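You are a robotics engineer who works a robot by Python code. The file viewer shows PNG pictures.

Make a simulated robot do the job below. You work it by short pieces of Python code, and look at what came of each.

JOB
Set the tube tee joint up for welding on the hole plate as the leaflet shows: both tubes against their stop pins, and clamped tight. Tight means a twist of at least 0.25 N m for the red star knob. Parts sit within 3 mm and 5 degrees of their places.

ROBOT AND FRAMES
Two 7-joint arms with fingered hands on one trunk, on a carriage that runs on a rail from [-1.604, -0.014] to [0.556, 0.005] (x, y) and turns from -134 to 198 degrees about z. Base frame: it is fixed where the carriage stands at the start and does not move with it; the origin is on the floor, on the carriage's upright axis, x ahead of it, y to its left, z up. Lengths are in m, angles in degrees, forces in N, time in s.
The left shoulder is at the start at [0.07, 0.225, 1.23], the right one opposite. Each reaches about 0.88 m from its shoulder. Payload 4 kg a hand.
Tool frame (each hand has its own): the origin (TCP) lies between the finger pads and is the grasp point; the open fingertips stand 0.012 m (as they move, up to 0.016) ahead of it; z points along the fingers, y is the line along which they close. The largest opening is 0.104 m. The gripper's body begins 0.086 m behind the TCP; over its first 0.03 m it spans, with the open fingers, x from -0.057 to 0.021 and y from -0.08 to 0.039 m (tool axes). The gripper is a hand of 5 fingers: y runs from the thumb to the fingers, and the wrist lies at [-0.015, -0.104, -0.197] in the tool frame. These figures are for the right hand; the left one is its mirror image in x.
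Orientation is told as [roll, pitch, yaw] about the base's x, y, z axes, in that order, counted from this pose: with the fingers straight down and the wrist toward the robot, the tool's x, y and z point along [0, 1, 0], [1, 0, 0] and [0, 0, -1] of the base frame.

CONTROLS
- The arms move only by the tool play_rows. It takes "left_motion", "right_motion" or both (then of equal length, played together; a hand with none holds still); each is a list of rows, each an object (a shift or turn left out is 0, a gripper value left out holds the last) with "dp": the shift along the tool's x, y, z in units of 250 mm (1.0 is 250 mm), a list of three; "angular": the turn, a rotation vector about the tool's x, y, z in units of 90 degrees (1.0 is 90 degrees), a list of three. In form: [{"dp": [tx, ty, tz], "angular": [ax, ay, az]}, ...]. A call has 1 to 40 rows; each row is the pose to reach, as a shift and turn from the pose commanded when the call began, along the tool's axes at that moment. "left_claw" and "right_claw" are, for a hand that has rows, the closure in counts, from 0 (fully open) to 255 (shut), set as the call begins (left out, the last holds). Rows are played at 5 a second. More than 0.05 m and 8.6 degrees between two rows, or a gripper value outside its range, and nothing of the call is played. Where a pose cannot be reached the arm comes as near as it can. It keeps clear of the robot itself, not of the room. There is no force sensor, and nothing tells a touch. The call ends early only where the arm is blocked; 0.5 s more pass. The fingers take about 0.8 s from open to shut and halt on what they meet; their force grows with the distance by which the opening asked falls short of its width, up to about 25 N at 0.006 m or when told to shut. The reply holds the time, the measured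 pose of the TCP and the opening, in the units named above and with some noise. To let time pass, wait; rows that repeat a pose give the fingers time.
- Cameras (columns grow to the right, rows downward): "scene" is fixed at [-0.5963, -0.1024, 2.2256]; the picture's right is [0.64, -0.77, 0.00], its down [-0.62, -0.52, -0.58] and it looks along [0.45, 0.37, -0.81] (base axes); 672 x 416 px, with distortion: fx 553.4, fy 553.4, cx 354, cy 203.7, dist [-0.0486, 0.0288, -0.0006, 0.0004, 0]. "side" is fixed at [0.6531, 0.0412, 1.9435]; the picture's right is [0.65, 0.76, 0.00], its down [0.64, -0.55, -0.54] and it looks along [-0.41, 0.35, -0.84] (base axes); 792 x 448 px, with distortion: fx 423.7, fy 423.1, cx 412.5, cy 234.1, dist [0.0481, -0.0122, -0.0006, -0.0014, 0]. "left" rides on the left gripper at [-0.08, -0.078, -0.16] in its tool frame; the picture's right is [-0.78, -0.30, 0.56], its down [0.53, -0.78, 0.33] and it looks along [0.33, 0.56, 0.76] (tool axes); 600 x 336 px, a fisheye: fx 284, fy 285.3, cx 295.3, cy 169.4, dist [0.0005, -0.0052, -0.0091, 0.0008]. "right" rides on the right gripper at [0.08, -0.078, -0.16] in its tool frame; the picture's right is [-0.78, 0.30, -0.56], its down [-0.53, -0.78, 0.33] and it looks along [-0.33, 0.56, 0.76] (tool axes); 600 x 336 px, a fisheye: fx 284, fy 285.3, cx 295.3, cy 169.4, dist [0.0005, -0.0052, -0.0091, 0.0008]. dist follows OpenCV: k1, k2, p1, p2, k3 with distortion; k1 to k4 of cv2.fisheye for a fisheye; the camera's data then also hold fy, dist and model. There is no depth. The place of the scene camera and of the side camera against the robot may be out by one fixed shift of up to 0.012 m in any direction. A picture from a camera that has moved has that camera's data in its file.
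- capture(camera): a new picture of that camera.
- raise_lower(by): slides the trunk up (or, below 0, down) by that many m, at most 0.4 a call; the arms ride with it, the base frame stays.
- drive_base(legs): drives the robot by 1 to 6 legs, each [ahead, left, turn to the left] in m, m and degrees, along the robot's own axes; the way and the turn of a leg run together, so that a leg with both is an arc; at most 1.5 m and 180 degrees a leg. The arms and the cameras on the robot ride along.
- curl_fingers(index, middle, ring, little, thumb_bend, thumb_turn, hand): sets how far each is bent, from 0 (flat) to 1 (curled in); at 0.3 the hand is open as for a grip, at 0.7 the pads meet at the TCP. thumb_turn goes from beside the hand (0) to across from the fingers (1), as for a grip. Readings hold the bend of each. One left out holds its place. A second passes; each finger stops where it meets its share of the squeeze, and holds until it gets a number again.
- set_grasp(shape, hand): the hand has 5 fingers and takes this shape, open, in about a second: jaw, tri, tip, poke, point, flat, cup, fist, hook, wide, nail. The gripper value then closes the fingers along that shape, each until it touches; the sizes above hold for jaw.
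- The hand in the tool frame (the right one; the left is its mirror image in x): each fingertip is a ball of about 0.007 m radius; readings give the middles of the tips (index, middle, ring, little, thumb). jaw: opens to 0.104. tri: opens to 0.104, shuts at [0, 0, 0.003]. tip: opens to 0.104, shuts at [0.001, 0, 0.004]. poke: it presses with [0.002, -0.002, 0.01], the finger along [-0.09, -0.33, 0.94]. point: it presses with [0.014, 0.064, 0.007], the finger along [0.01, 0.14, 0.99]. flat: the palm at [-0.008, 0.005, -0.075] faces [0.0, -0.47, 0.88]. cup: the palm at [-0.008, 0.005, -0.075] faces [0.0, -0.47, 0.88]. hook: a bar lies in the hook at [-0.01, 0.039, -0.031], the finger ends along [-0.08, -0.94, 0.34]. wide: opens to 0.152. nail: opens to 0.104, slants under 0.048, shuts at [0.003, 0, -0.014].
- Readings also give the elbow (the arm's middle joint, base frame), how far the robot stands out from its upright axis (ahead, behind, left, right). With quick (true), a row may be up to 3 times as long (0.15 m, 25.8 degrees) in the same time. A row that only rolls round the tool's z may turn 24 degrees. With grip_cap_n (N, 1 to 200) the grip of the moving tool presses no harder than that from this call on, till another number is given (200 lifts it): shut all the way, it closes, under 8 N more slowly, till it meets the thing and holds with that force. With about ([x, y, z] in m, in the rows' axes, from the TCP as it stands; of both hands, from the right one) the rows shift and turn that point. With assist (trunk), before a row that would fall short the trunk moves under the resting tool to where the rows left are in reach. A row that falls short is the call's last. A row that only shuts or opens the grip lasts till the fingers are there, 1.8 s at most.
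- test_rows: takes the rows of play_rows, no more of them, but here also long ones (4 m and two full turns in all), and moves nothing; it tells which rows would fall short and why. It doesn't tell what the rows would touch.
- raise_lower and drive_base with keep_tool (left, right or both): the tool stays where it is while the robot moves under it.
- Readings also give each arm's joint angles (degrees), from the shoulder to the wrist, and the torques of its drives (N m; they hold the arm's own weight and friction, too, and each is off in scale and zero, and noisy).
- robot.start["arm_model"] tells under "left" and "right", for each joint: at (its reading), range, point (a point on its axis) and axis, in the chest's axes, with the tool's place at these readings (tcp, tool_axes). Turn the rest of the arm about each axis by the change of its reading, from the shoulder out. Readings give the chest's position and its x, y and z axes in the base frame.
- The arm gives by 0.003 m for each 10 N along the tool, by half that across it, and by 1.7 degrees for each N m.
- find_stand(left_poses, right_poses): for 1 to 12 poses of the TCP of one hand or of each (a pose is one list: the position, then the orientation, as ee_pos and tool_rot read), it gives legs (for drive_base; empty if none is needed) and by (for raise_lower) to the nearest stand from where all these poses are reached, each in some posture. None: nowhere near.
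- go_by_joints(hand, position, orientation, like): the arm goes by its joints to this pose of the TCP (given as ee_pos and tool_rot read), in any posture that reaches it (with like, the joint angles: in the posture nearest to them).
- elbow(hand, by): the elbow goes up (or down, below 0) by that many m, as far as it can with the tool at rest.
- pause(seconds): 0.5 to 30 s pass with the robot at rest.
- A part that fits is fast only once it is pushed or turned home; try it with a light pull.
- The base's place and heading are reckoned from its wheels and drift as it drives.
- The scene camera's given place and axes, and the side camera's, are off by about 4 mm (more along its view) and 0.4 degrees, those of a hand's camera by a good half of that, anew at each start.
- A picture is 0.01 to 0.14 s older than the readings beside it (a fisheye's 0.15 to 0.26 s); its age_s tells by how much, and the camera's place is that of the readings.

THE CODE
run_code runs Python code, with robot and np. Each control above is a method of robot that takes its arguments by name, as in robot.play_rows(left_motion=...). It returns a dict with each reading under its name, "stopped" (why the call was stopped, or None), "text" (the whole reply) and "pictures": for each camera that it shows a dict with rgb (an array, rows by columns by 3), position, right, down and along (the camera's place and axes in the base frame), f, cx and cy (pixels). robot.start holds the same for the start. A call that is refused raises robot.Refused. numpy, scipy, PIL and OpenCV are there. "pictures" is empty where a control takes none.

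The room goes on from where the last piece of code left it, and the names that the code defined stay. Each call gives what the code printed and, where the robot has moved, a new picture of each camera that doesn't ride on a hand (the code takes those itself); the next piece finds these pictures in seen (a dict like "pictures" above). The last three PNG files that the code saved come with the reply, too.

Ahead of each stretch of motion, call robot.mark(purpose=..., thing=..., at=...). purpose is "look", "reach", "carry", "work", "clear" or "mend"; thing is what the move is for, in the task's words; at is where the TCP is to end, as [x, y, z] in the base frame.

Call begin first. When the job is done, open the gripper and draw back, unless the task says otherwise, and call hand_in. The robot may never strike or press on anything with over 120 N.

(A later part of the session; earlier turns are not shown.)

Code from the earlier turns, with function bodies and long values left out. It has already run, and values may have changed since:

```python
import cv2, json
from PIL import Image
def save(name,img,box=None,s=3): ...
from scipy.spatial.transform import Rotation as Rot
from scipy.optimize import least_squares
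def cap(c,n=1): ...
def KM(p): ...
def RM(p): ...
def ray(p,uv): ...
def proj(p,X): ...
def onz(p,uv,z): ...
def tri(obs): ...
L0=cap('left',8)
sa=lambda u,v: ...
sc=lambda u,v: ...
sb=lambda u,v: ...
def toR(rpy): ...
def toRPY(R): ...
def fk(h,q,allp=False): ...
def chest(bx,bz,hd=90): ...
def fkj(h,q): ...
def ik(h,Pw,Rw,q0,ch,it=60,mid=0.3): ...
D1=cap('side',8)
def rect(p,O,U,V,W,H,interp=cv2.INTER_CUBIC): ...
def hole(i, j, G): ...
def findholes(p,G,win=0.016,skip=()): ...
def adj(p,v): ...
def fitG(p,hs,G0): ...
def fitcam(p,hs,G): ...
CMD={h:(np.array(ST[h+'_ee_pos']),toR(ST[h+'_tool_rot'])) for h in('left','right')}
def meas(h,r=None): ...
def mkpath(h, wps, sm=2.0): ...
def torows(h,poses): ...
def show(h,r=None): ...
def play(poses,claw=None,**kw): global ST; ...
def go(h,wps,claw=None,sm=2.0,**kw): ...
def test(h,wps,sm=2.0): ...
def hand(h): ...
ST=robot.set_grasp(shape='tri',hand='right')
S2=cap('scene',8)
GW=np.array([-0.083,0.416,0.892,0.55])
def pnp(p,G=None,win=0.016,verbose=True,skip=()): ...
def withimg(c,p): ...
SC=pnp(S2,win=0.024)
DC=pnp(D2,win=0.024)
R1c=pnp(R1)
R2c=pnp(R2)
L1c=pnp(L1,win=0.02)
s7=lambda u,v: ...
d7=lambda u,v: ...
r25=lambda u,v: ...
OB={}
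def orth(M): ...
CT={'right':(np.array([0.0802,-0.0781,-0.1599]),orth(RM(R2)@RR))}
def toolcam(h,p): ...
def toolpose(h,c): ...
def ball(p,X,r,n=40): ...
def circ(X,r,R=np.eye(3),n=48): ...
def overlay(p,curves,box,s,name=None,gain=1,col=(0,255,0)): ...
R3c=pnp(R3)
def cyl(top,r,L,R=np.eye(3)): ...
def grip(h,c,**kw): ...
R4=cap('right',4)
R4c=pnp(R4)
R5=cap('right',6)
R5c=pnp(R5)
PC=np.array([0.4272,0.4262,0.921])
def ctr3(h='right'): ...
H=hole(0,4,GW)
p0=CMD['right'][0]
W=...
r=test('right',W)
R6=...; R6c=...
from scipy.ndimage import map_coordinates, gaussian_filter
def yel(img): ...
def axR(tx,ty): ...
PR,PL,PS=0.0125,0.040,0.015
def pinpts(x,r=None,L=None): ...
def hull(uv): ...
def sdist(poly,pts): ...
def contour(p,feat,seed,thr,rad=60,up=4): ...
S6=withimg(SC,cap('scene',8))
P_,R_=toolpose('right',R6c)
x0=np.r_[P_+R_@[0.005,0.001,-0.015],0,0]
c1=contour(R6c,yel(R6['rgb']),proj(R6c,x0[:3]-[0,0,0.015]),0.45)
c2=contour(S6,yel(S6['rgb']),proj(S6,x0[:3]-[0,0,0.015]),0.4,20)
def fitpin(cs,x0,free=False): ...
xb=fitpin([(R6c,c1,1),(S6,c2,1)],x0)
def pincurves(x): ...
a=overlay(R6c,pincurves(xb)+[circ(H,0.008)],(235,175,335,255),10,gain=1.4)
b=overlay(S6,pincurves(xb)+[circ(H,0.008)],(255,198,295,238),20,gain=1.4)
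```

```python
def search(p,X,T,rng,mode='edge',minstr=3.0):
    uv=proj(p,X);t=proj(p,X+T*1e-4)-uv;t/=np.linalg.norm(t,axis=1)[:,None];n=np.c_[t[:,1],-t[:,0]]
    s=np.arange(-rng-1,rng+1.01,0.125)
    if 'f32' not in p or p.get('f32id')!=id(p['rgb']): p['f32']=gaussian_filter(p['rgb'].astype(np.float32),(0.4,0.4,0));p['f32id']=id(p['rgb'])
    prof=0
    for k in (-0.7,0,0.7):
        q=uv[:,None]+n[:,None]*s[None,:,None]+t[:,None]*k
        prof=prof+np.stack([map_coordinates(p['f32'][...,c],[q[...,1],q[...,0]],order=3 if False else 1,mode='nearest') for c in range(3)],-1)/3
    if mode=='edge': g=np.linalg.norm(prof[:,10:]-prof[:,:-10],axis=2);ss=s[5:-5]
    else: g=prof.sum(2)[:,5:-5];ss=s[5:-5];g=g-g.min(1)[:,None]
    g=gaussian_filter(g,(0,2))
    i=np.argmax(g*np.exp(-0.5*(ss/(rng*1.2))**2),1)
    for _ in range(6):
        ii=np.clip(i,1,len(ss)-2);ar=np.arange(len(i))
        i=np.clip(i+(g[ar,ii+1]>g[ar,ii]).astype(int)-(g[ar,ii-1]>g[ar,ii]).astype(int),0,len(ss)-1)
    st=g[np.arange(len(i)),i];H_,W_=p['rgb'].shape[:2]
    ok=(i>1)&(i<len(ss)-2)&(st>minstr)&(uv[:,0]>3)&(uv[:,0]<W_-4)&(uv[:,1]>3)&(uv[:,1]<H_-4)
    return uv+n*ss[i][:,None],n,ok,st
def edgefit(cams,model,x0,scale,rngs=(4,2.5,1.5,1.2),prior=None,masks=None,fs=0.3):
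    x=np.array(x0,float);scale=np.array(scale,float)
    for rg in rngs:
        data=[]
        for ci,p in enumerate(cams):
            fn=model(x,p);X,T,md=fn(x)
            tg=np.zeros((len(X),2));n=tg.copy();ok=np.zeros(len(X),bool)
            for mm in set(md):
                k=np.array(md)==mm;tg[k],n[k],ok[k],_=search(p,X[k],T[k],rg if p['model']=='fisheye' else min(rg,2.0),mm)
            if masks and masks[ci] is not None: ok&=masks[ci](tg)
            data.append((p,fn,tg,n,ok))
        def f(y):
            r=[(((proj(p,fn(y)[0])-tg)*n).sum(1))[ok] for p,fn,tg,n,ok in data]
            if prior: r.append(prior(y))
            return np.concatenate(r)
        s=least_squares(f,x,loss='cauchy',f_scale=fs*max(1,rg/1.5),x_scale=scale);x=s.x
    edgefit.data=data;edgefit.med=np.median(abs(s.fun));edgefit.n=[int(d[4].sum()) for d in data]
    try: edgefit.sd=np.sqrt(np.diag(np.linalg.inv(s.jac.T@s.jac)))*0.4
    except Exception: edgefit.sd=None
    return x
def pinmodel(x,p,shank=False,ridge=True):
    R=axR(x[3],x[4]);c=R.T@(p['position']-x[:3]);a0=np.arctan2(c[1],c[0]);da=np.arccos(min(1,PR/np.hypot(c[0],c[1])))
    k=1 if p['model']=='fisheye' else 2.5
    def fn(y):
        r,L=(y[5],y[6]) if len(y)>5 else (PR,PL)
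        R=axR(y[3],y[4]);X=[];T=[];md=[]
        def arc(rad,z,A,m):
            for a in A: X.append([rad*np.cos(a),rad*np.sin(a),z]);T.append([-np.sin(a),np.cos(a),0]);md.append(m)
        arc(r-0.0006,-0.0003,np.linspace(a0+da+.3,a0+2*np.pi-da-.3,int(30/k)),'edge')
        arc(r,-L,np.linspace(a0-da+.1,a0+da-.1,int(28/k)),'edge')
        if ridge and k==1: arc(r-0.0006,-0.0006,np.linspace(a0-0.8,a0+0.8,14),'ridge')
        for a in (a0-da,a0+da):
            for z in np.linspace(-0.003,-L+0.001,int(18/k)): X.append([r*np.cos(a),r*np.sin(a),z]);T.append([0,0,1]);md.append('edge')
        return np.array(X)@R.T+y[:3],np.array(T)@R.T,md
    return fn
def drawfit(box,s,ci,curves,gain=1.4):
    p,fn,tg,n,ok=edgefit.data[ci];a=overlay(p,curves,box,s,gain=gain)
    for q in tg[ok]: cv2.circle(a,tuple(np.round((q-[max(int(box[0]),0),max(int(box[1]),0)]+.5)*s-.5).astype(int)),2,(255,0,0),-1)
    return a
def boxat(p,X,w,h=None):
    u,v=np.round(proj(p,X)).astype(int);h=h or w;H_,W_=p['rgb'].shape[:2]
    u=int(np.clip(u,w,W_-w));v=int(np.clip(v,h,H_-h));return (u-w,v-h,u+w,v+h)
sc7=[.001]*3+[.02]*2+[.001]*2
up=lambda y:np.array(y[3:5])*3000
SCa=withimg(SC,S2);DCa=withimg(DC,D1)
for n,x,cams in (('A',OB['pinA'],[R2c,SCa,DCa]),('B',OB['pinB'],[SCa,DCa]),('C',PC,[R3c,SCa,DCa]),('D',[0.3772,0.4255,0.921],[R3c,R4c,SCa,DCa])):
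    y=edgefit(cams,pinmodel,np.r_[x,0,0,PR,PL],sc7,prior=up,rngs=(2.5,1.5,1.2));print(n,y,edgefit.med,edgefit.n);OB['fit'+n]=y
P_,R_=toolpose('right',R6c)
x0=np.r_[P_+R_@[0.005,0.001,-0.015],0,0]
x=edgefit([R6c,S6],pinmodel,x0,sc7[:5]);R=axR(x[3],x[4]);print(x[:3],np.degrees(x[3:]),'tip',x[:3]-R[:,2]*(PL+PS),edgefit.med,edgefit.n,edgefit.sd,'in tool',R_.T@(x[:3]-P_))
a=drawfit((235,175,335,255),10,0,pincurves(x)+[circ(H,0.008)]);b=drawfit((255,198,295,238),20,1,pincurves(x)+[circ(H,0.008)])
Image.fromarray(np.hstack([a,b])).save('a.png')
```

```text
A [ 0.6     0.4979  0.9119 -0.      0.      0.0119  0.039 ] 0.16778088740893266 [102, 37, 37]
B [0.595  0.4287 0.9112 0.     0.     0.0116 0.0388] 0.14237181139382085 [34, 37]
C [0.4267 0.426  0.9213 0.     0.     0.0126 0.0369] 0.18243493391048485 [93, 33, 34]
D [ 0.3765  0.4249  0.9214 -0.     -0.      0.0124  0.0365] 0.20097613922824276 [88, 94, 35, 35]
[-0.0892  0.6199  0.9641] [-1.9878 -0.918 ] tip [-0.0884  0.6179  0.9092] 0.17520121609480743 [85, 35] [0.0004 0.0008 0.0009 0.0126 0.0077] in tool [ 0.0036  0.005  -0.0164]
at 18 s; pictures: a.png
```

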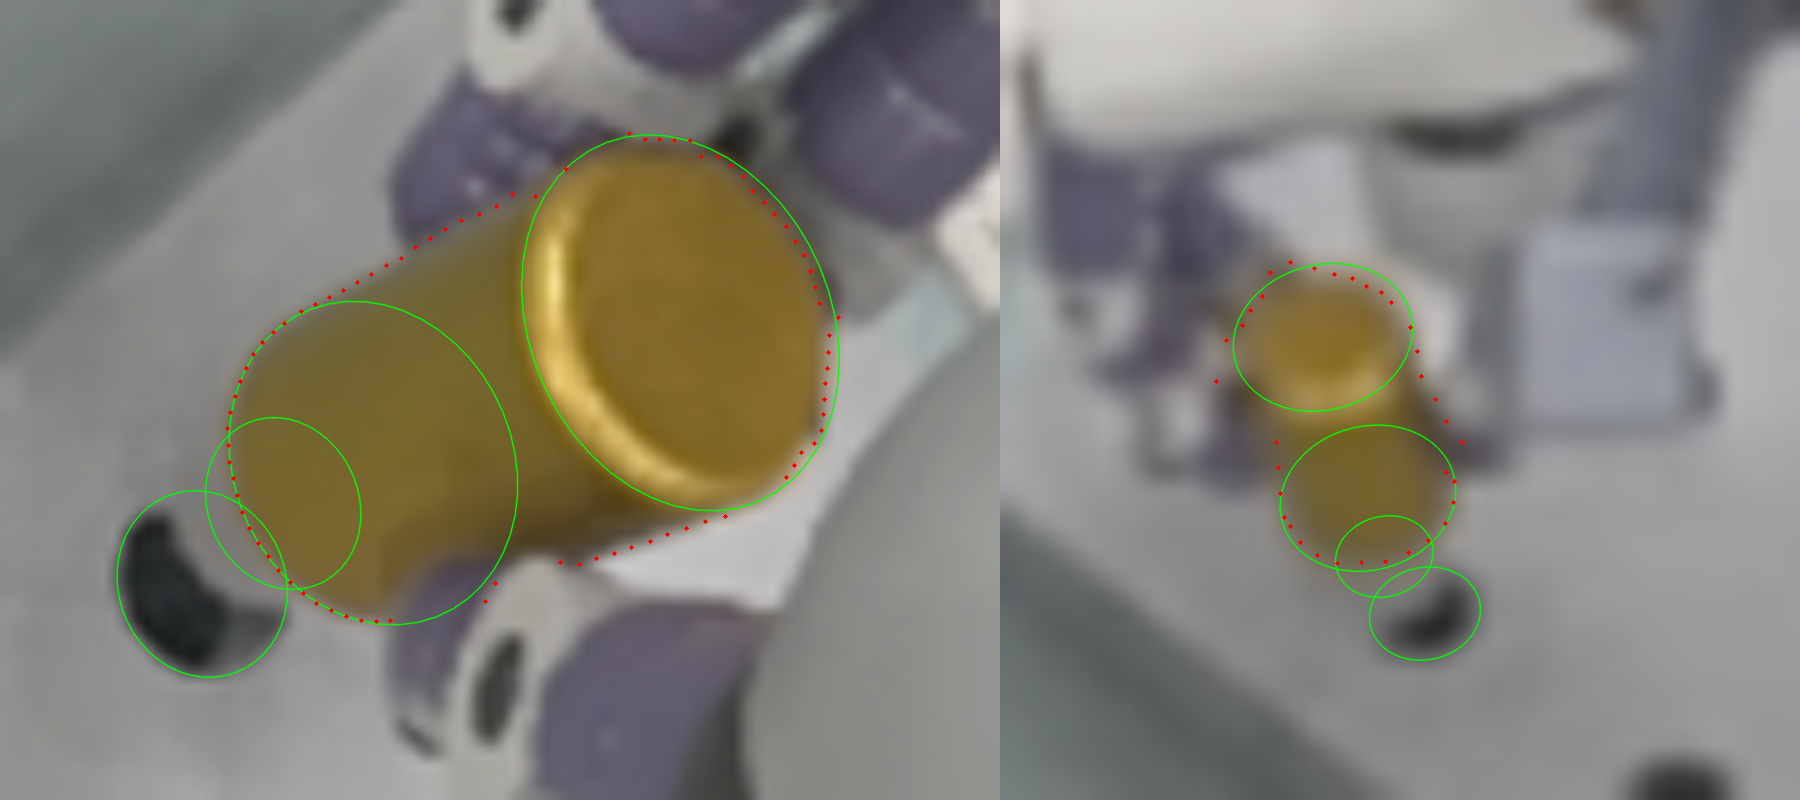

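```python
print('table corner far-left',tri([(SCa,(105.3,258.2)),(DCa,sc(458,60)),(L1c,r25(683,226)),(R1c,r25(189,31))]))
print('table corner near-left',tri([(L1c,r25(931,791)),(DCa,(274,148))]))
print('plate corner',tri([(SCa,sa(753,1021)),(L1c,r25(1353,446))]),tri([(DCa,sc(551,912)),(R3c,sb(182,448))]))
hs0=findholes(L0,np.array([-0.08,0.418,0.892,0.4]),0.024);print(hs0.keys())
a=overlay(R2c,cyl(OB['fitA'][:3],0.0125,0.04)+[circ(OB['fitA'][:3]-[0,0,0.055],0.008)],(315,300,365,336),16,gain=1.3)
b=overlay(R6c,[],(235,205,285,250),16,gain=1.0)
b=np.clip((b.astype(float)-70)*3,0,255).astype(np.uint8)
Image.fromarray(a).save('a.png');Image.fromarray(b).save('b.png')
```

```text
table corner far-left (array([-0.4604,  0.9457,  0.8524]), [array([-0.5, -0.7]), array([0.3, 0.6]), array([-0.8, -0.2]), array([-1.1,  0.9])])
table corner near-left (array([-0.4564,  0.3502,  0.8511]), [array([ 0. , -0.9]), array([-0.5,  0.1])])
plate corner (array([-0.1132,  0.3897,  0.8692]), [array([ 0.5, -0.9]), array([-1.1,  1.4])]) (array([0.2927, 0.3954, 0.8678]), [array([-0.1, -0. ]), array([ 0.4, -0.1])])
dict_keys([(7, 0)])
at 18 s; pictures: a.png, b.png
```

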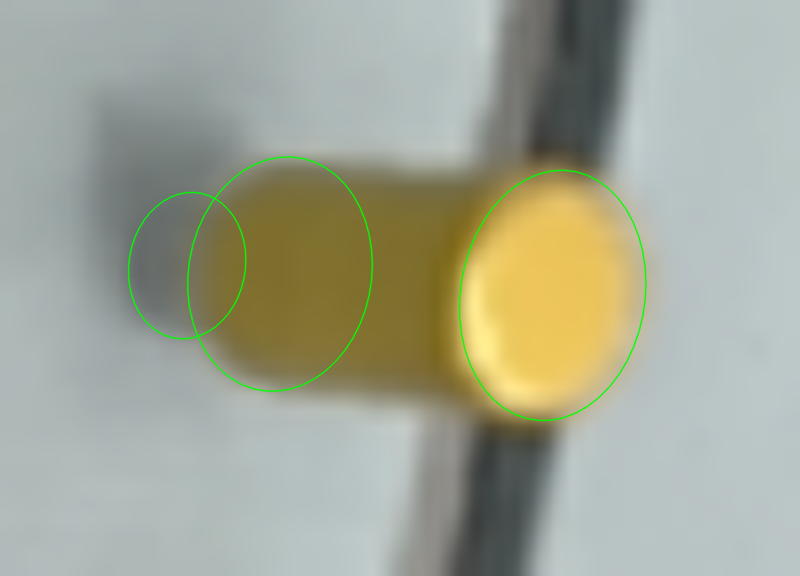

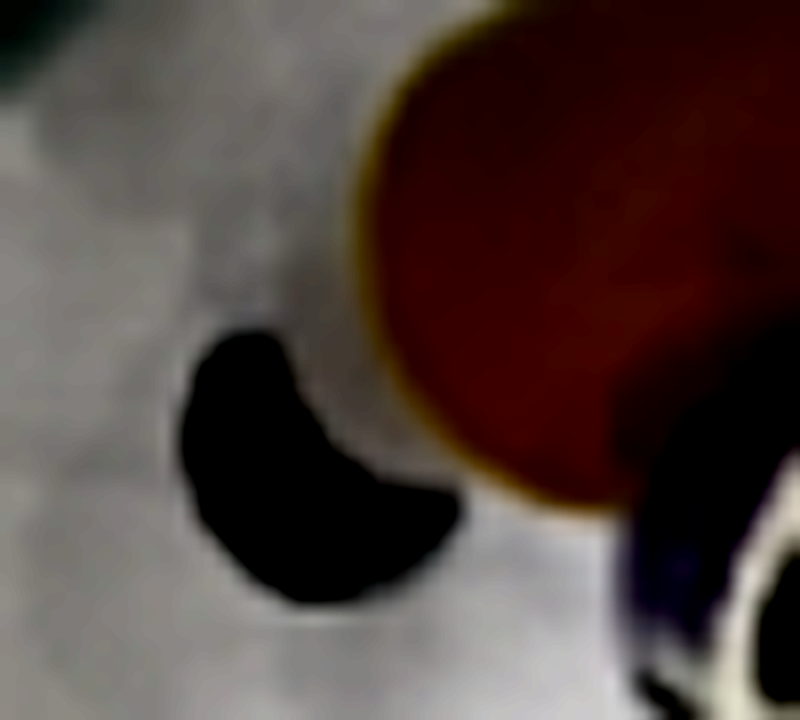

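```python
def search(p,X,T,rng,mode='edge',minstr=2.5):
    uv=proj(p,X);t=proj(p,X+T*1e-4)-uv;t/=np.linalg.norm(t,axis=1)[:,None];n=np.c_[t[:,1],-t[:,0]]
    s=np.arange(-rng-1,rng+1.01,0.125)
    if p.get('f32id')!=(id(p['rgb']),GAM): p['f32']=gaussian_filter((p['rgb'].astype(np.float32)/255)**GAM,(0.4,0.4,0));p['f32id']=(id(p['rgb']),GAM)
    prof=0
    for k in (-0.7,0,0.7):
        q=uv[:,None]+n[:,None]*s[None,:,None]+t[:,None]*k
        prof=prof+np.stack([map_coordinates(p['f32'][...,c],[q[...,1],q[...,0]],order=1,mode='nearest') for c in range(3)],-1)/3
    prof=prof*(255/GAM)/(prof.mean((1,2))**(1-1/GAM)+1e-3)[:,None,None]
    if mode=='edge': g=np.linalg.norm(prof[:,10:]-prof[:,:-10],axis=2);ss=s[5:-5]
    else: g=prof.sum(2)[:,5:-5];ss=s[5:-5];g=g-g.min(1)[:,None]
    g=gaussian_filter(g,(0,2))
    i=np.argmax(g*np.exp(-0.5*(ss/(rng*1.2))**2),1);ar=np.arange(len(i))
    for _ in range(6):
        ii=np.clip(i,1,len(ss)-2)
        i=np.clip(i+(g[ar,ii+1]>g[ar,ii]).astype(int)-(g[ar,ii-1]>g[ar,ii]).astype(int),0,len(ss)-1)
    st=g[ar,i];H_,W_=p['rgb'].shape[:2]
    ok=(i>1)&(i<len(ss)-2)&(st>minstr)&(uv[:,0]>3)&(uv[:,0]<W_-4)&(uv[:,1]>3)&(uv[:,1]<H_-4)
    return uv+n*ss[i][:,None],n,ok,st
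def holemodel(x,p):
    A=np.linspace(0,2*np.pi,24,endpoint=False)
    return lambda y:(np.c_[y[0]+y[2]*np.cos(A),y[1]+y[2]*np.sin(A),0*A+GW[2]],np.c_[-np.sin(A),np.cos(A),0*A],['edge']*24)
PS=0.020;RID=[0.0009,0.0009]
def pinmodel(x,p):
    R=axR(x[3],x[4]);c=R.T@(p['position']-x[:3]);a0=np.arctan2(c[1],c[0]);da=np.arccos(min(1,PR/np.hypot(c[0],c[1])))
    k=1 if p['model']=='fisheye' else 2.5
    def fn(y):
        r,L=(y[5],y[6]) if len(y)>5 else (PR,PL)
        rd=y[7] if len(y)>7 else RID[0]
        R=axR(y[3],y[4]);X=[];T=[];md=[]
        def arc(rad,z,A,m):
            for a in A: X.append([rad*np.cos(a),rad*np.sin(a),z]);T.append([-np.sin(a),np.cos(a),0]);md.append(m)
        arc(r-0.0008,-0.0003,np.linspace(a0+da+.3,a0+2*np.pi-da-.3,int(30/k)),'edge')
        arc(r,-L,np.linspace(a0-da+.1,a0+da-.1,int(28/k)),'edge')
        if k==1: arc(r-rd,-0.0005,np.linspace(a0-0.8,a0+0.8,14),'ridge')
        for a in (a0-da,a0+da):
            for z in np.linspace(-0.003,-L+0.001,int(18/k)): X.append([r*np.cos(a),r*np.sin(a),z]);T.append([0,0,1]);md.append('edge')
        return np.array(X)@R.T+y[:3],np.array(T)@R.T,md
    return fn
for GAM in (1.0,2.2):
    for nm,p in (('R1',R1c),('R2',R2c),('R6',R6c),('S',SCa)):
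        print(GAM,nm,np.mean([edgefit([p],holemodel,np.r_[hole(*k,GW)[:2],0.0078],[.001]*3,rngs=(1.5,1.2))[2] for k in list(p['hs'])[:7]]).round(5))
RID[0]=0.0016
for n,x,cams in (('A',OB['pinA'],[R2c,SCa,DCa]),('C',PC,[R3c,SCa,DCa]),('D',[0.3772,0.4255,0.921],[R3c,R4c,SCa,DCa])):
    y=edgefit(cams,pinmodel,np.r_[x,0,0,PR,PL,0.0016],sc7+[.001],prior=up,rngs=(2.5,1.5,1.2));print(n,y,edgefit.med,edgefit.n);OB['fit'+n]=y
for c in (R4c,R5c,R6c):
    P_,R_=toolpose('right',c)
    x=edgefit([c],pinmodel,np.r_[P_+R_@[0.004,0.001,-0.015],0,0],sc7[:5]);R=axR(x[3],x[4]);print(x[:3],np.degrees(x[3:]),'tip',x[:3]-R[:,2]*(PL+PS),round(edgefit.med,2),edgefit.n,'in tool',R_.T@(x[:3]-P_))
Image.fromarray(drawfit((235,175,335,255),10,0,pincurves(x)+[circ(H,0.008)])).save('a.png')
```

```text
1.0 R1 0.00766
1.0 R2 0.00778
1.0 R6 0.0079
1.0 S 0.00696
2.2 R1 0.00815
2.2 R2 0.0081
2.2 R6 0.00823
2.2 S 0.00802
A [0.5998 0.4977 0.9109 0.     0.     0.0124 0.038  0.0042] 0.15232577693159577 [103, 35, 34]
C [ 0.4264  0.4259  0.9226 -0.     -0.      0.0124  0.0371  0.0021] 0.2928748821315239 [103, 31, 32]
D [0.3763 0.4246 0.9222 0.     0.     0.0122 0.0376 0.0032] 0.20729450092325852 [94, 101, 34, 33]
[0.4268 0.4259 0.9221] [ 0.0655 -0.2631] tip [0.4271 0.426  0.8621] 0.24 [95] in tool [ 0.0009  0.0015 -0.0145]
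[0.4271 0.4255 0.9217] [ 0.8855 -1.0815] tip [0.4282 0.4264 0.8617] 0.3 [92] in tool [ 0.0013  0.0017 -0.0167]
[-0.0885  0.6208  0.9635] [-3.5772  0.4561] tip [-0.089   0.6171  0.9037] 0.2 [98] in tool [ 0.0026  0.0056 -0.0158]
at 18 s; pictures: a.png
```

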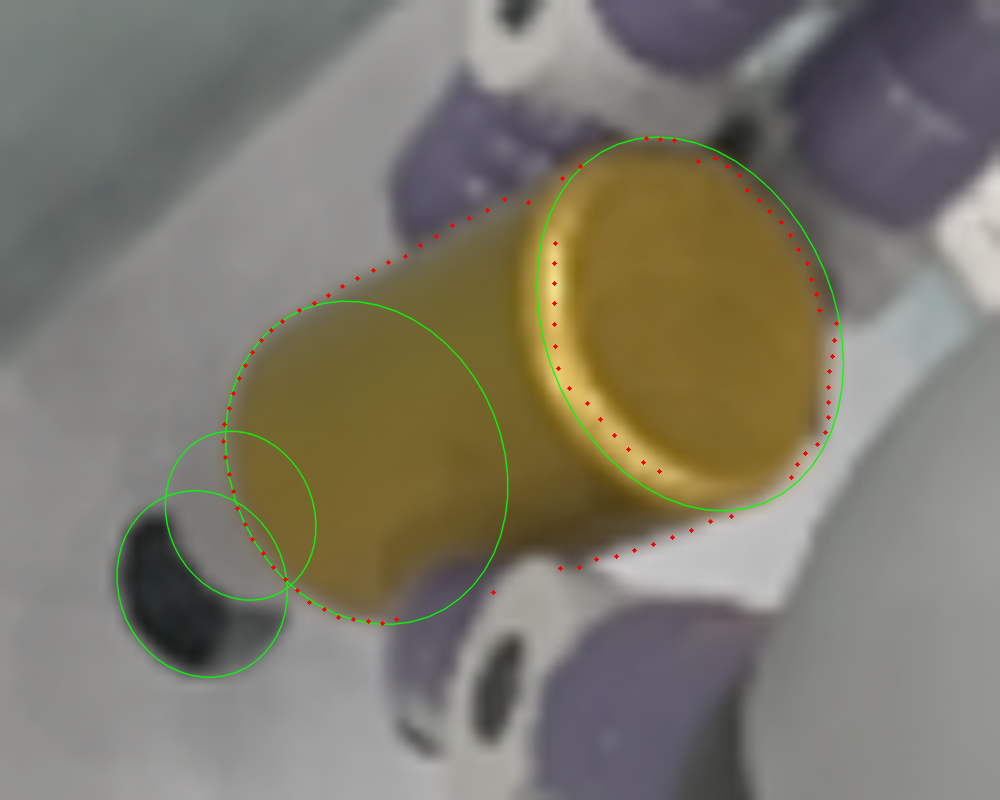

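```python
def about(h,pt,rv,dp,Pact=None):
    # pose command after turning by rv (deg, world) about world point pt and shifting dp
    Pc,Rc=CMD[h];dR=Rot.from_rotvec(np.radians(rv)).as_matrix();Pa=Pc if Pact is None else Pact
    Pn=pt+dR@(Pa-pt)+dp+(Pc-Pa)
    e=toRPY(dR@Rc);return Pn,e
def lookpin(H,name='a.png',intool=(0.003,0.003,-0.016),tilt=(0,0),n=6):
    global RC,XP,PT_,RT_
    p=cap('right',n);RC=pnp(p)
    PT_,RT_=toolpose('right',RC)
    XP=edgefit([RC],pinmodel,np.r_[PT_+RT_@np.array(intool),np.radians(tilt)],sc7[:5]);R=axR(XP[3],XP[4]);tip=XP[:3]-R[:,2]*(PL+PS)
    print('tool',PT_,toRPY(RT_).round(1),'top',XP[:3],'tilt',np.degrees(XP[3:]).round(1),'tip-hole mm',((tip-H)*1000).round(1),'med',round(edgefit.med,2),edgefit.n,'in tool',RT_.T@(XP[:3]-PT_))
    Image.fromarray(drawfit((235,170,335,260),9,0,pincurves(XP)+[circ(H,0.0082)])).save(name)
    return tip
PL=0.039;PS=0.0205
tip=np.array([-0.0888,0.6172,0.9037]);P_,R_=toolpose('right',R6c)
Pn,e=about('right',tip,[2.5,0,0],H+[0,0,0.003]-tip,P_);print(Pn,e)
go('right',[(Pn,e,0.006,2)],sm=1)
hand('right')
tip=lookpin(H,intool=(0.0026,0.0056,-0.0158))
```

```text
[-0.079   0.6129  0.9392] [ -0.937   -2.3179 112.019 ]
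right t 18.6 stopped None pos [-0.0789  0.6131  0.939 ] rot [-0.8, -2.2, 111.9] w 0.0122 dP(mm) [ 0.1  0.2 -0.2] dR [-0.16  0.08 -0.11]
   q [78.8, -6.5, -93.3, 65.7, -133.6, 61.6, -118.9] tau [17.88, -1.24, 6.73, 2.24, -0.66, -0.48, -0.04] chestz 1.2372
tri 0.0122 [0.62, 0.69, 1.0, 1.0, 0.64, 1.0] [[0.0101, 0.0159, 0.0038], [-0.009, 0.0098, 0.0027], [-0.0249, -0.005, -0.0667], [-0.0375, -0.0061, -0.0704], [-0.0014, -0.0146, 0.0021]]
pnp 7 shift mm [-0.3  2.4  1. ] rot [-0.25  0.18  0.08] rms 0.089
tool [-0.0797  0.6141  0.9402] [ -0.5  -1.9 111.8] top [-0.0844  0.6175  0.9565] tilt [-2.   0.5] tip-hole mm [ 0.  -0.5  5. ] med 0.18 [99] in tool [ 0.003   0.0055 -0.0161]
at 19 s; pictures: scene, side, a.png
```

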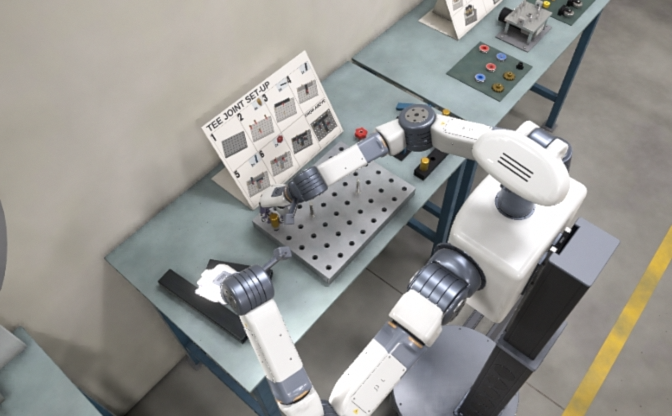

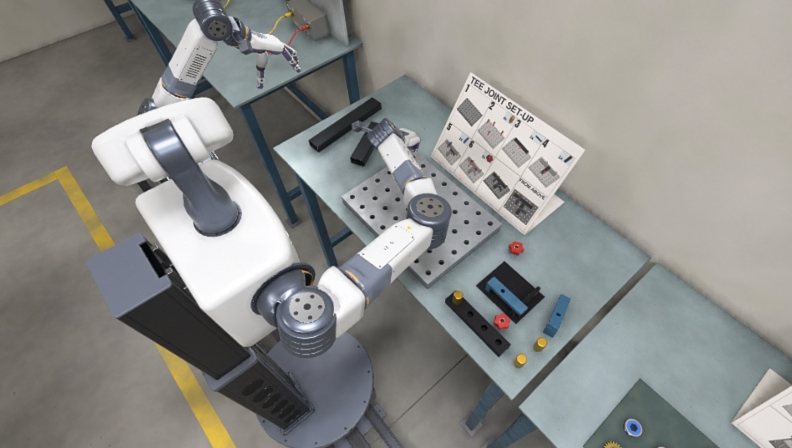

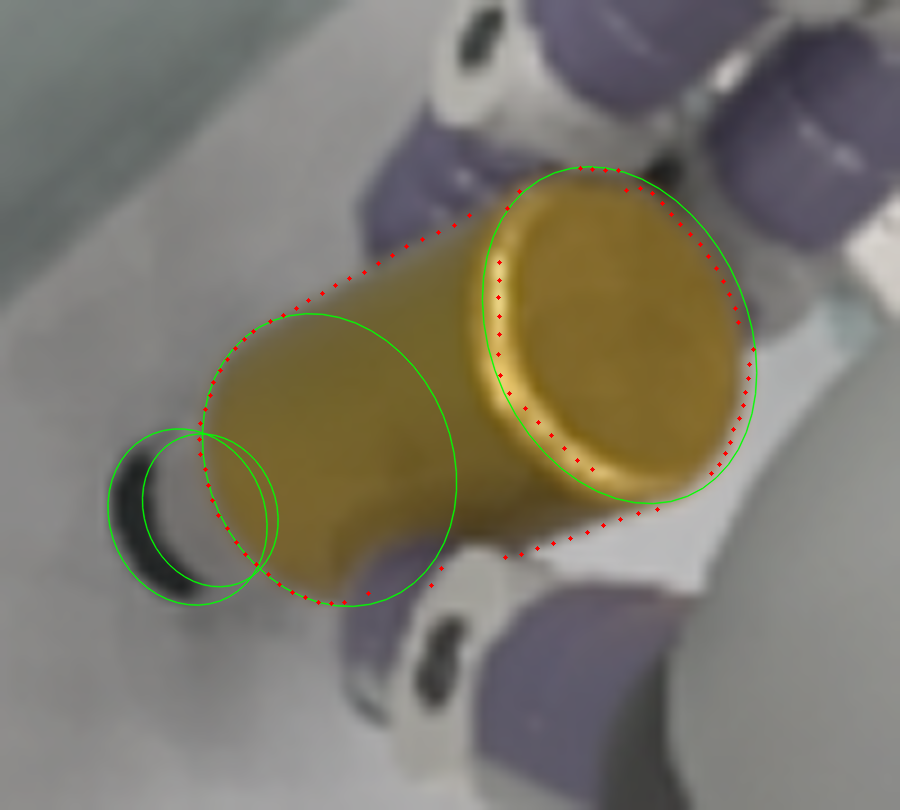

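```python
robot.mark(purpose="carry",thing="first stop pin",at=[-0.079,0.613,0.915])
go('right',[(CMD['right'][0]+[0,0,-0.015],None,0.004)],sm=1);hand('right')
tip=lookpin(H,intool=(0.003,0.0055,-0.016))
```

```text
right t 20.1 stopped None pos [-0.0792  0.6127  0.9241] rot [-0.9, -2.2, 111.6] w 0.0111 dP(mm) [-0.2 -0.2 -0.1] dR [-0.12 -0.01 -0.42]
   q [77.6, -6.9, -94.3, 64.7, -134.7, 60.4, -118.3] tau [17.74, -3.45, 7.3, 3.29, -0.4, -0.87, 0.04] chestz 1.237
tri 0.0111 [0.6, 0.72, 1.0, 1.0, 0.65, 1.0] [[0.0104, 0.0195, 0.0049], [-0.01, 0.0042, 0.0008], [-0.0249, -0.005, -0.0667], [-0.0375, -0.0061, -0.0704], [0.0013, -0.0117, 0.0015]]
pnp 5 shift mm [1.2 0.4 1.9] rot [0.12 0.35 0.06] rms 0.073
tool [-0.0786  0.6133  0.9245] [ -0.6  -2.4 111.6] top [-0.0853  0.6145  0.9462] tilt [-4.1  2.8] tip-hole mm [-3.3 -5.8 -5.1] med 0.44 [66] in tool [ 0.0056  0.0045 -0.0216]
at 20 s; pictures: scene, side, a.png
```

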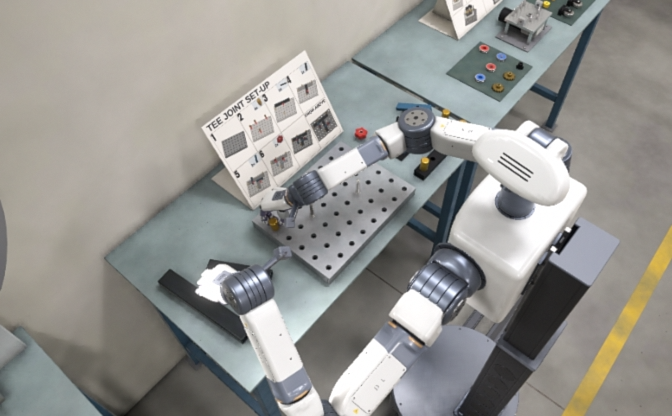

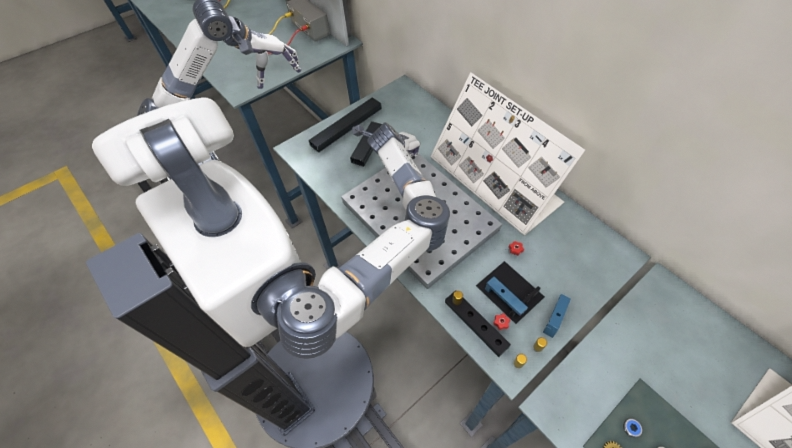

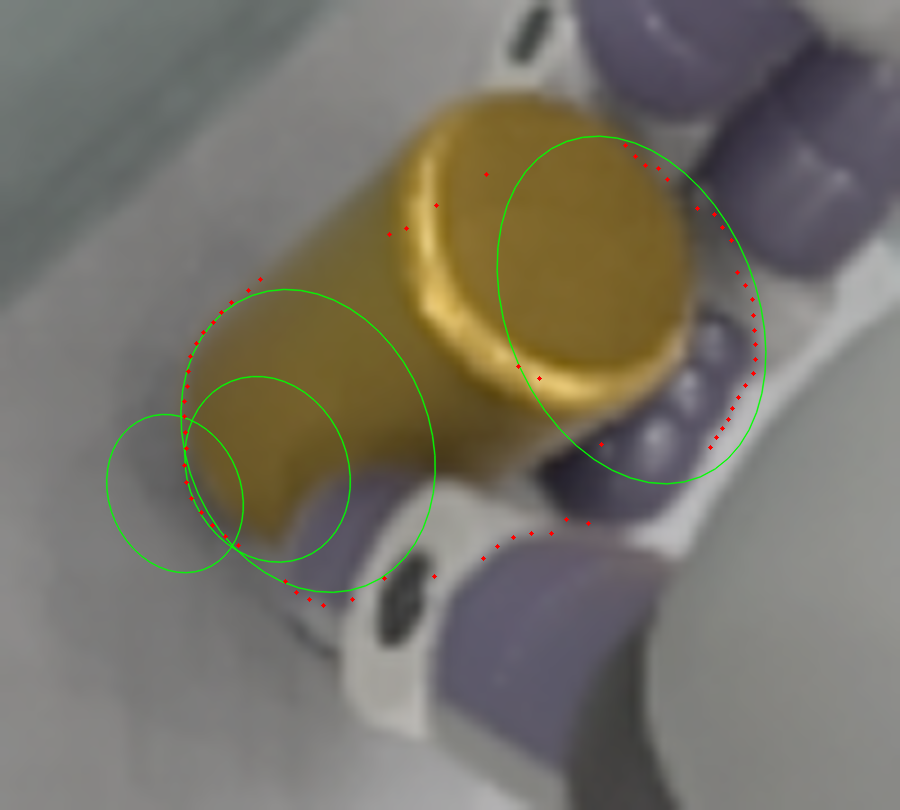

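```python
S7=withimg(SC,cap('scene',8))
def initpin(c,uvtop,zt):
    d=ray(c,uvtop);P_,R_=toolpose('right',c)
    s=(zt-R_[:,2]@(c['position']-P_))/(R_[:,2]@d);return c['position']+s*d
best=[]
for zt in (-0.016,-0.022,-0.027):
    top=initpin(RC,(235+548.5/9-.5,170+252.5/9-.5),zt)
    for tl in ((-8,-8),(-4,-8),(-10,-4),(0,0)):
        x=edgefit([RC],pinmodel,np.r_[top,np.radians(tl)],sc7[:5],rngs=(5,3,2,1.5,1.2));R=axR(x[3],x[4])
        best.append((edgefit.med,x));print(zt,tl,x[:3],np.degrees(x[3:]).round(1),((x[:3]-R[:,2]*(PL+PS)-H)*1000).round(1),round(edgefit.med,2),edgefit.n)
x=min(best,key=lambda b:b[0])[1]
x=edgefit([RC,S7],pinmodel,x,sc7[:5],rngs=(1.5,1.2));R=axR(x[3],x[4]);print(x[:3],np.degrees(x[3:]).round(1),((x[:3]-R[:,2]*(PL+PS)-H)*1000).round(1),RT_.T@(x[:3]-PT_))
tips=[ball(RC,PT_+RT_@np.array(ST['right_fingertips'][i]),0.007) for i in (0,1,4)]
a=drawfit((235,170,335,260),9,0,pincurves(x)+[circ(H,0.0082)]);b=drawfit((252,198,297,243),18,1,pincurves(x)+[circ(H,0.008)])
Image.fromarray(np.hstack([a,b])).save('a.png')
overlay(RC,tips,(200,130,380,300),6,'b.png',gain=1.3)
print(RC['hs'].keys())
```

```text
-0.016 (-8, -8) [-0.0931  0.6114  0.9478] [-6.4 -8.8] [  0.9 -11.2  -2.6] 0.37 [88]
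-0.016 (-4, -8) [-0.0917  0.617   0.9411] [-1.  -7.9] [ 1.4  0.  -9.8] 0.23 [100]
-0.016 (-10, -4) [-0.0931  0.6113  0.948 ] [-6.3 -8.9] [  0.9 -11.2  -2.5] 0.37 [87]
-0.016 (0, 0) [-0.0917  0.617   0.9411] [-1.  -7.9] [ 1.4  0.  -9.8] 0.23 [100]
-0.022 (-8, -8) [-0.0931  0.6114  0.9478] [-6.3 -8.9] [  1.  -11.1  -2.6] 0.33 [86]
-0.022 (-4, -8) [-0.0931  0.6113  0.948 ] [-6.5 -8.8] [  0.9 -11.4  -2.4] 0.4 [89]
-0.022 (-10, -4) [-0.0931  0.6114  0.9479] [-6.6 -8.7] [  0.8 -11.4  -2.5] 0.4 [89]
-0.022 (0, 0) [-0.0921  0.6124  0.9463] [-1.5  0. ] [-7.2 -5.1 -5.2] 0.35 [79]
-0.027 (-8, -8) [-0.0931  0.6113  0.9479] [-6.4 -8.7] [  0.8 -11.3  -2.5] 0.39 [87]
-0.027 (-4, -8) [-0.0931  0.6114  0.9479] [-6.4 -8.8] [  0.9 -11.2  -2.6] 0.37 [87]
-0.027 (-10, -4) [-0.093   0.6113  0.9482] [-7.3 -5. ] [ -2.8 -12.2  -2.6] 0.31 [79]
-0.027 (0, 0) [-0.0927  0.6117  0.9476] [-6.6 -1.6] [ -6.2 -11.1  -3.5] 0.3 [82]
[-0.0917  0.6169  0.9413] [-1.  -7.9] [ 1.4 -0.1 -9.6] [ 0.0107  0.0089 -0.0166]
dict_keys([(0, 2), (0, 3), (1, 3), (2, 4), (3, 5)])
at 20 s; pictures: a.png, b.png
```

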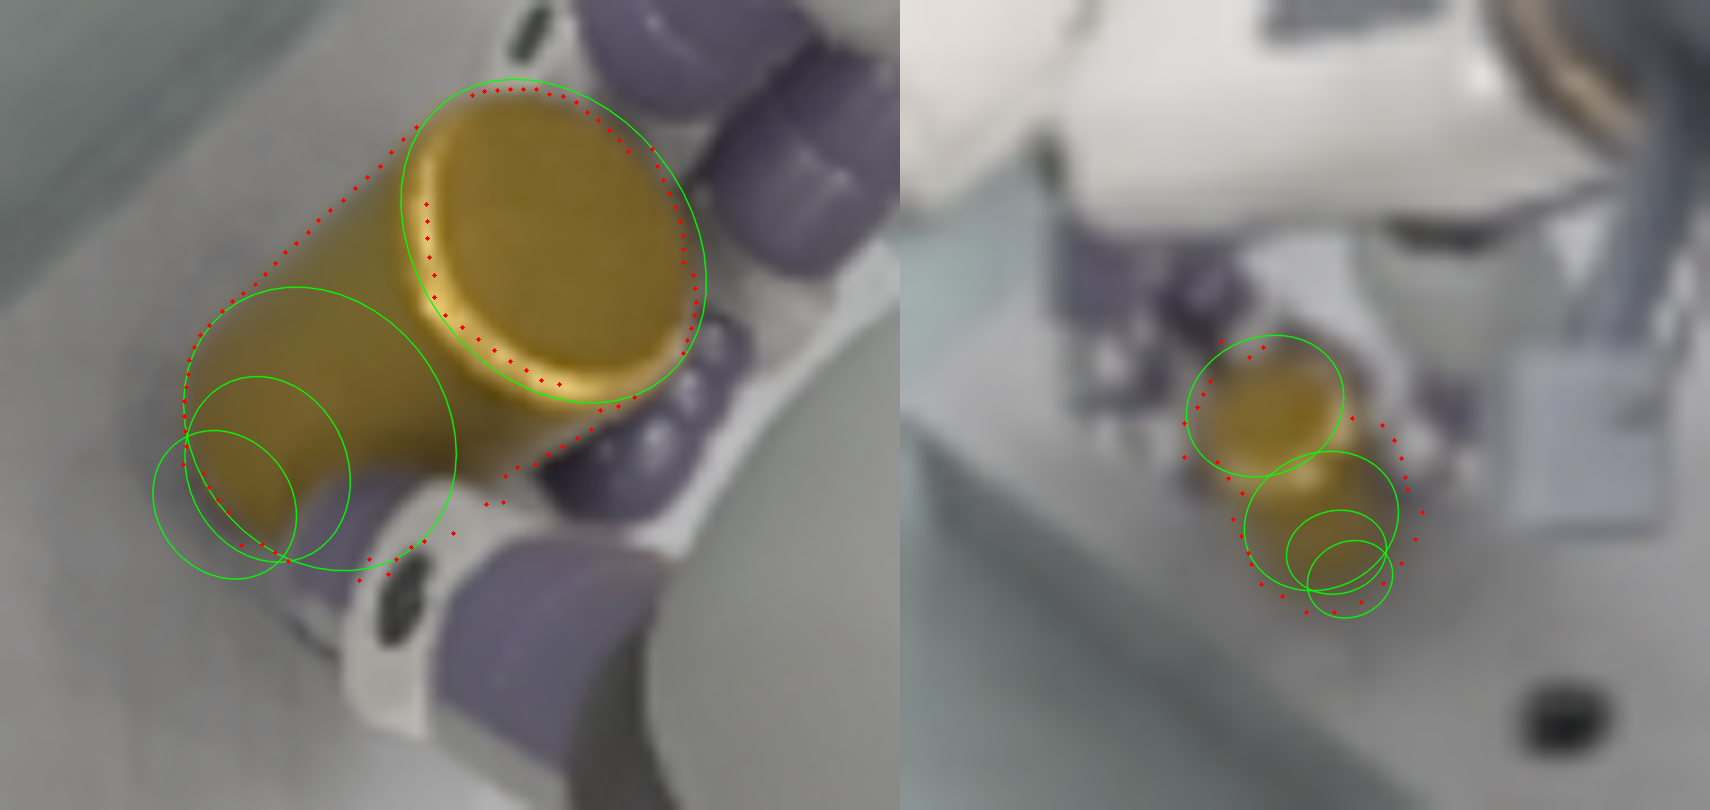

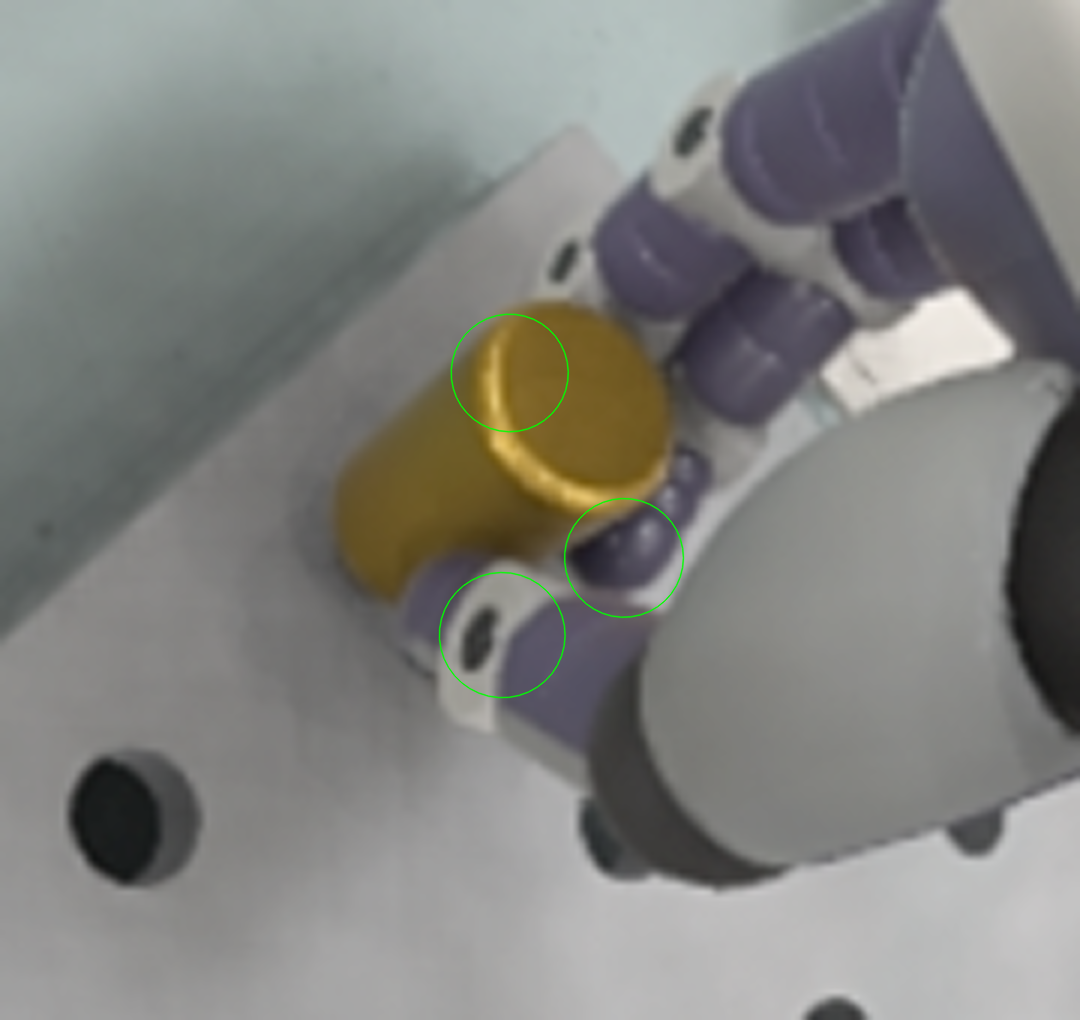

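```python
robot.mark(purpose="clear",thing="first stop pin",at=[-0.082,0.613,0.924])
go('right',[(CMD['right'][0]+[-0.002,0,0],None,0.001)],claw=130,sm=1);hand('right')
def seatcheck(H,name='a.png'):
    global RC,XP,PT_,RT_
    p=cap('right',6);RC=pnp(p);S=withimg(SC,cap('scene',6))
    if RC is None: RC=p
    PT_,RT_=toolpose('right',RC)
    XP=edgefit([RC],pinmodel,np.r_[H+[0,0,PL],0,0],sc7[:5],prior=lambda y:np.r_[(y[:2]-H[:2])*1000,y[3:5]*50])
    print('top-plate mm',((XP[:3]-H)*1000).round(1),'tilt',np.degrees(XP[3:]).round(1),round(edgefit.med,2),edgefit.n)
    a=drawfit(boxat(RC,H+[0,0,.02],50),8,0,cyl(H+[0,0,PL],PR,PL));b=overlay(S,cyl(H+[0,0,PL],PR,PL),boxat(S,H+[0,0,.02],25),16)
    Image.fromarray(np.hstack([a,b])).save(name)
seatcheck(H)
```

```text
right t 21.8 stopped None pos [-0.08    0.6116  0.9238] rot [-0.8, -2.2, 111.7] w 0.0505 dP(mm) [ 1.  -1.3 -0.4] dR [-0.16  0.08 -0.31]
   q [77.5, -6.9, -94.3, 64.7, -134.7, 60.2, -118.3] tau [16.94, -1.65, 6.48, 1.85, -0.48, -0.26, -0.06] chestz 1.237
tri 0.0505 [0.5, 0.51, 0.95, 0.96, 0.52, 1.0] [[0.0089, 0.0332, 0.0037], [-0.0077, 0.0319, 0.0043], [-0.0256, -0.0063, -0.0558], [-0.0362, -0.0079, -0.0627], [0.0, -0.0328, 0.0032]]
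pnp 5 shift mm [ 0.8 -0.6  0.8] rot [0.21 0.42 0.14] rms 0.051
top-plate mm [-0.1 -0.1 40. ] tilt [-0.5  0.8] 0.18 [107]
at 22 s; pictures: scene, side, a.png
```

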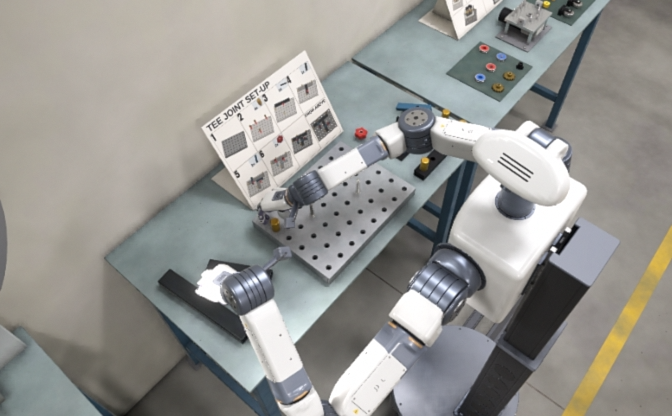

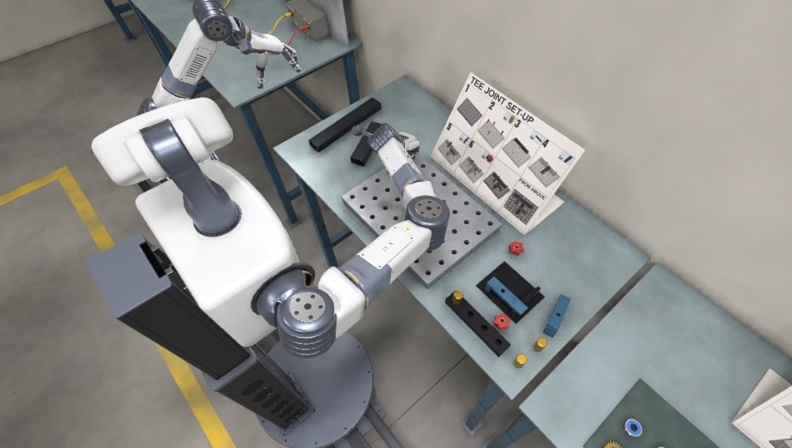

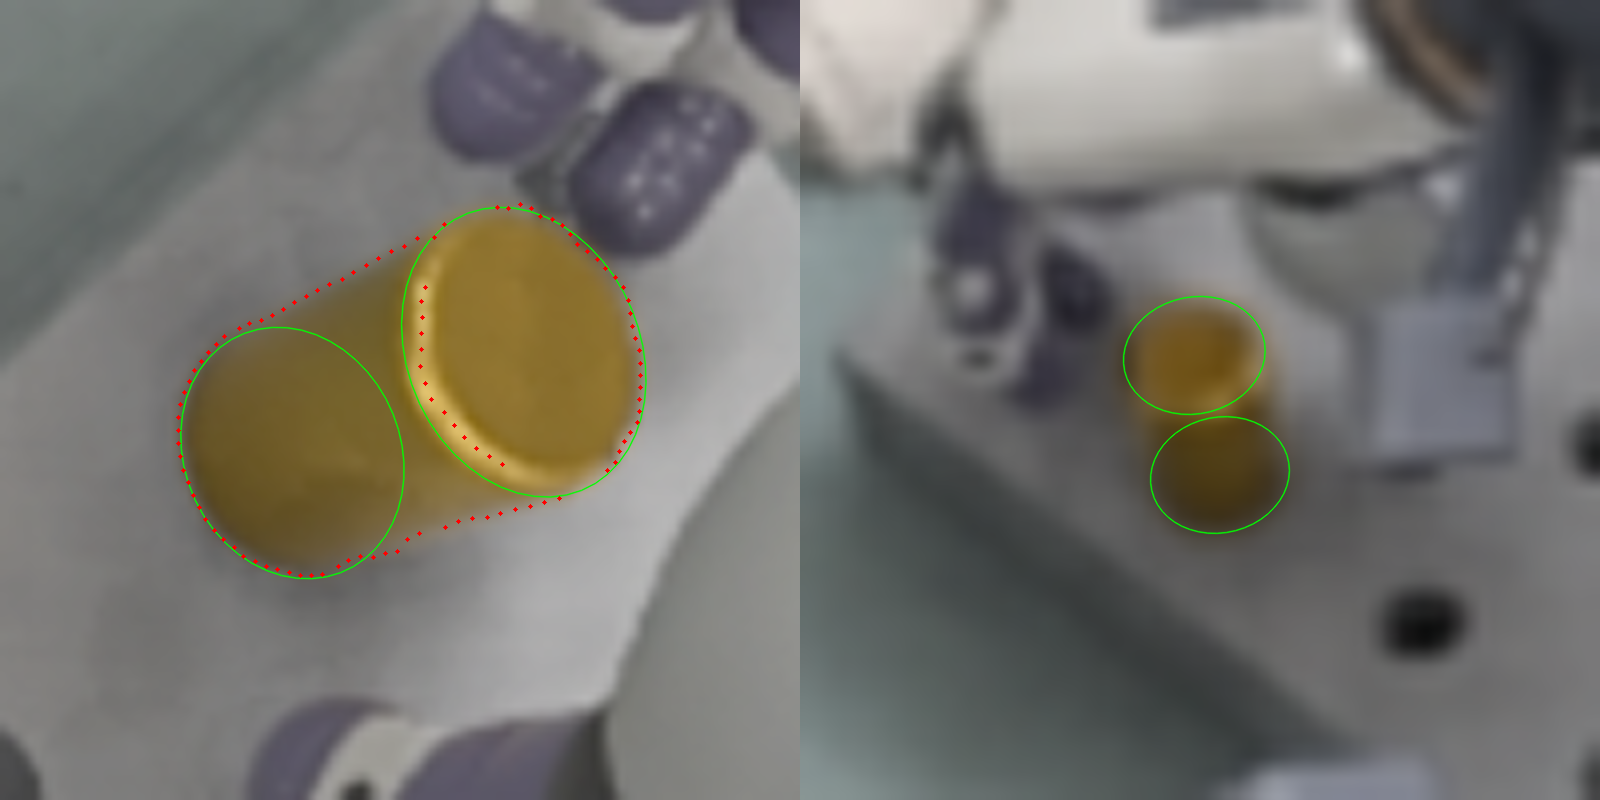

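```python
PL=0.040;PS=0.020
CT['right']=(np.array([0.0832,-0.0815,-0.1641]),CT['right'][1])
OFF={'right':np.array([0.0012,0.003,-0.003])}
PD=np.array([0.3764,0.4247,0.922])
g=np.r_[PD[:2],0.903]-OFF['right']
p0=CMD['right'][0]
W=[(p0+[-0.003,0,0.035],None,0.025),(p0+[0.02,-0.01,0.085],[0,0,108]),([0.30,0.46,1.005],[0,0,82]),(g+[0,0,0.07],[0,0,76]),(g+[0,0,0.035],None,0.03),(g,None,0.018)]
r=test('right',W)
def lookpick(top,name='a.png'):
    global RC,XP,PT_,RT_
    p=cap('right',6);RC=pnp(p)
    if RC is None:
        RC=dict(p);RC['position']=p['position']+CAMOFF;print('no pnp')
    PT_,RT_=toolpose('right',RC)
    XP=edgefit([RC],pinmodel,np.r_[top,0,0],sc7[:5],prior=lambda y:np.r_[(y[2]-top[2])*5000,y[3:5]*3000])
    it=RT_.T@(XP[:3]-PT_)
    print('tool',PT_,toRPY(RT_).round(1),'off',((PT_-CMD['right'][0])*1000).round(1),'top',XP[:3],'med',round(edgefit.med,2),edgefit.n,'in tool',it)
    Image.fromarray(drawfit((225,160,345,280),7,0,cyl(XP[:3],PR,PL))).save(name)
    return it
CAMOFF=np.array([-0.0015,0.0025,0.0015])
if 'every row' in r['text']:
    robot.mark(purpose="reach",thing="second stop pin",at=g.tolist())
    go('right',W,claw=140);hand('right')
    it=lookpick(PD)
```

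```text
19 rows: every row is in reach
right fingertips at the last pose, as now bent (base frame): [[0.374, 0.454, 0.902], [0.391, 0.449, 0.902], [0.398, 0.408, 0.962], [0.408, 0.404, 0.968], [0.367, 0.388, 0.903]]
right t 26.0 stopped None pos [0.3765 0.4198 0.9045] rot [0.2, 0.0, 75.9] w 0.0464 dP(mm) [ 1.3 -1.9 -1.5] dR [ 0.05  0.19 -0.1 ]
   q [68.3, 72.0, -97.9, 136.3, -154.2, 73.4, -87.8] tau [7.65, 2.86, 5.82, 3.15, -0.67, 0.03, -0.04] chestz 1.2376
tri 0.0464 [0.52, 0.52, 0.95, 0.96, 0.52, 1.0] [[0.0087, 0.0303, 0.0041], [-0.0082, 0.0312, 0.0038], [-0.026, -0.0079, -0.055], [-0.0362, -0.0079, -0.0627], [0.0005, -0.0308, 0.0036]]
pnp 10 shift mm [-1.9  0.6  1.4] rot [-0.2   0.23  0.04] rms 0.036
tool [0.3774 0.4234 0.9018] [ 0.5  0.3 75.9] off [ 2.2  1.7 -4.2] top [0.3769 0.4254 0.922 ] med 0.2 [95] in tool [ 0.0012  0.0017 -0.0202]
at 26 s; pictures: scene, side, a.png
```

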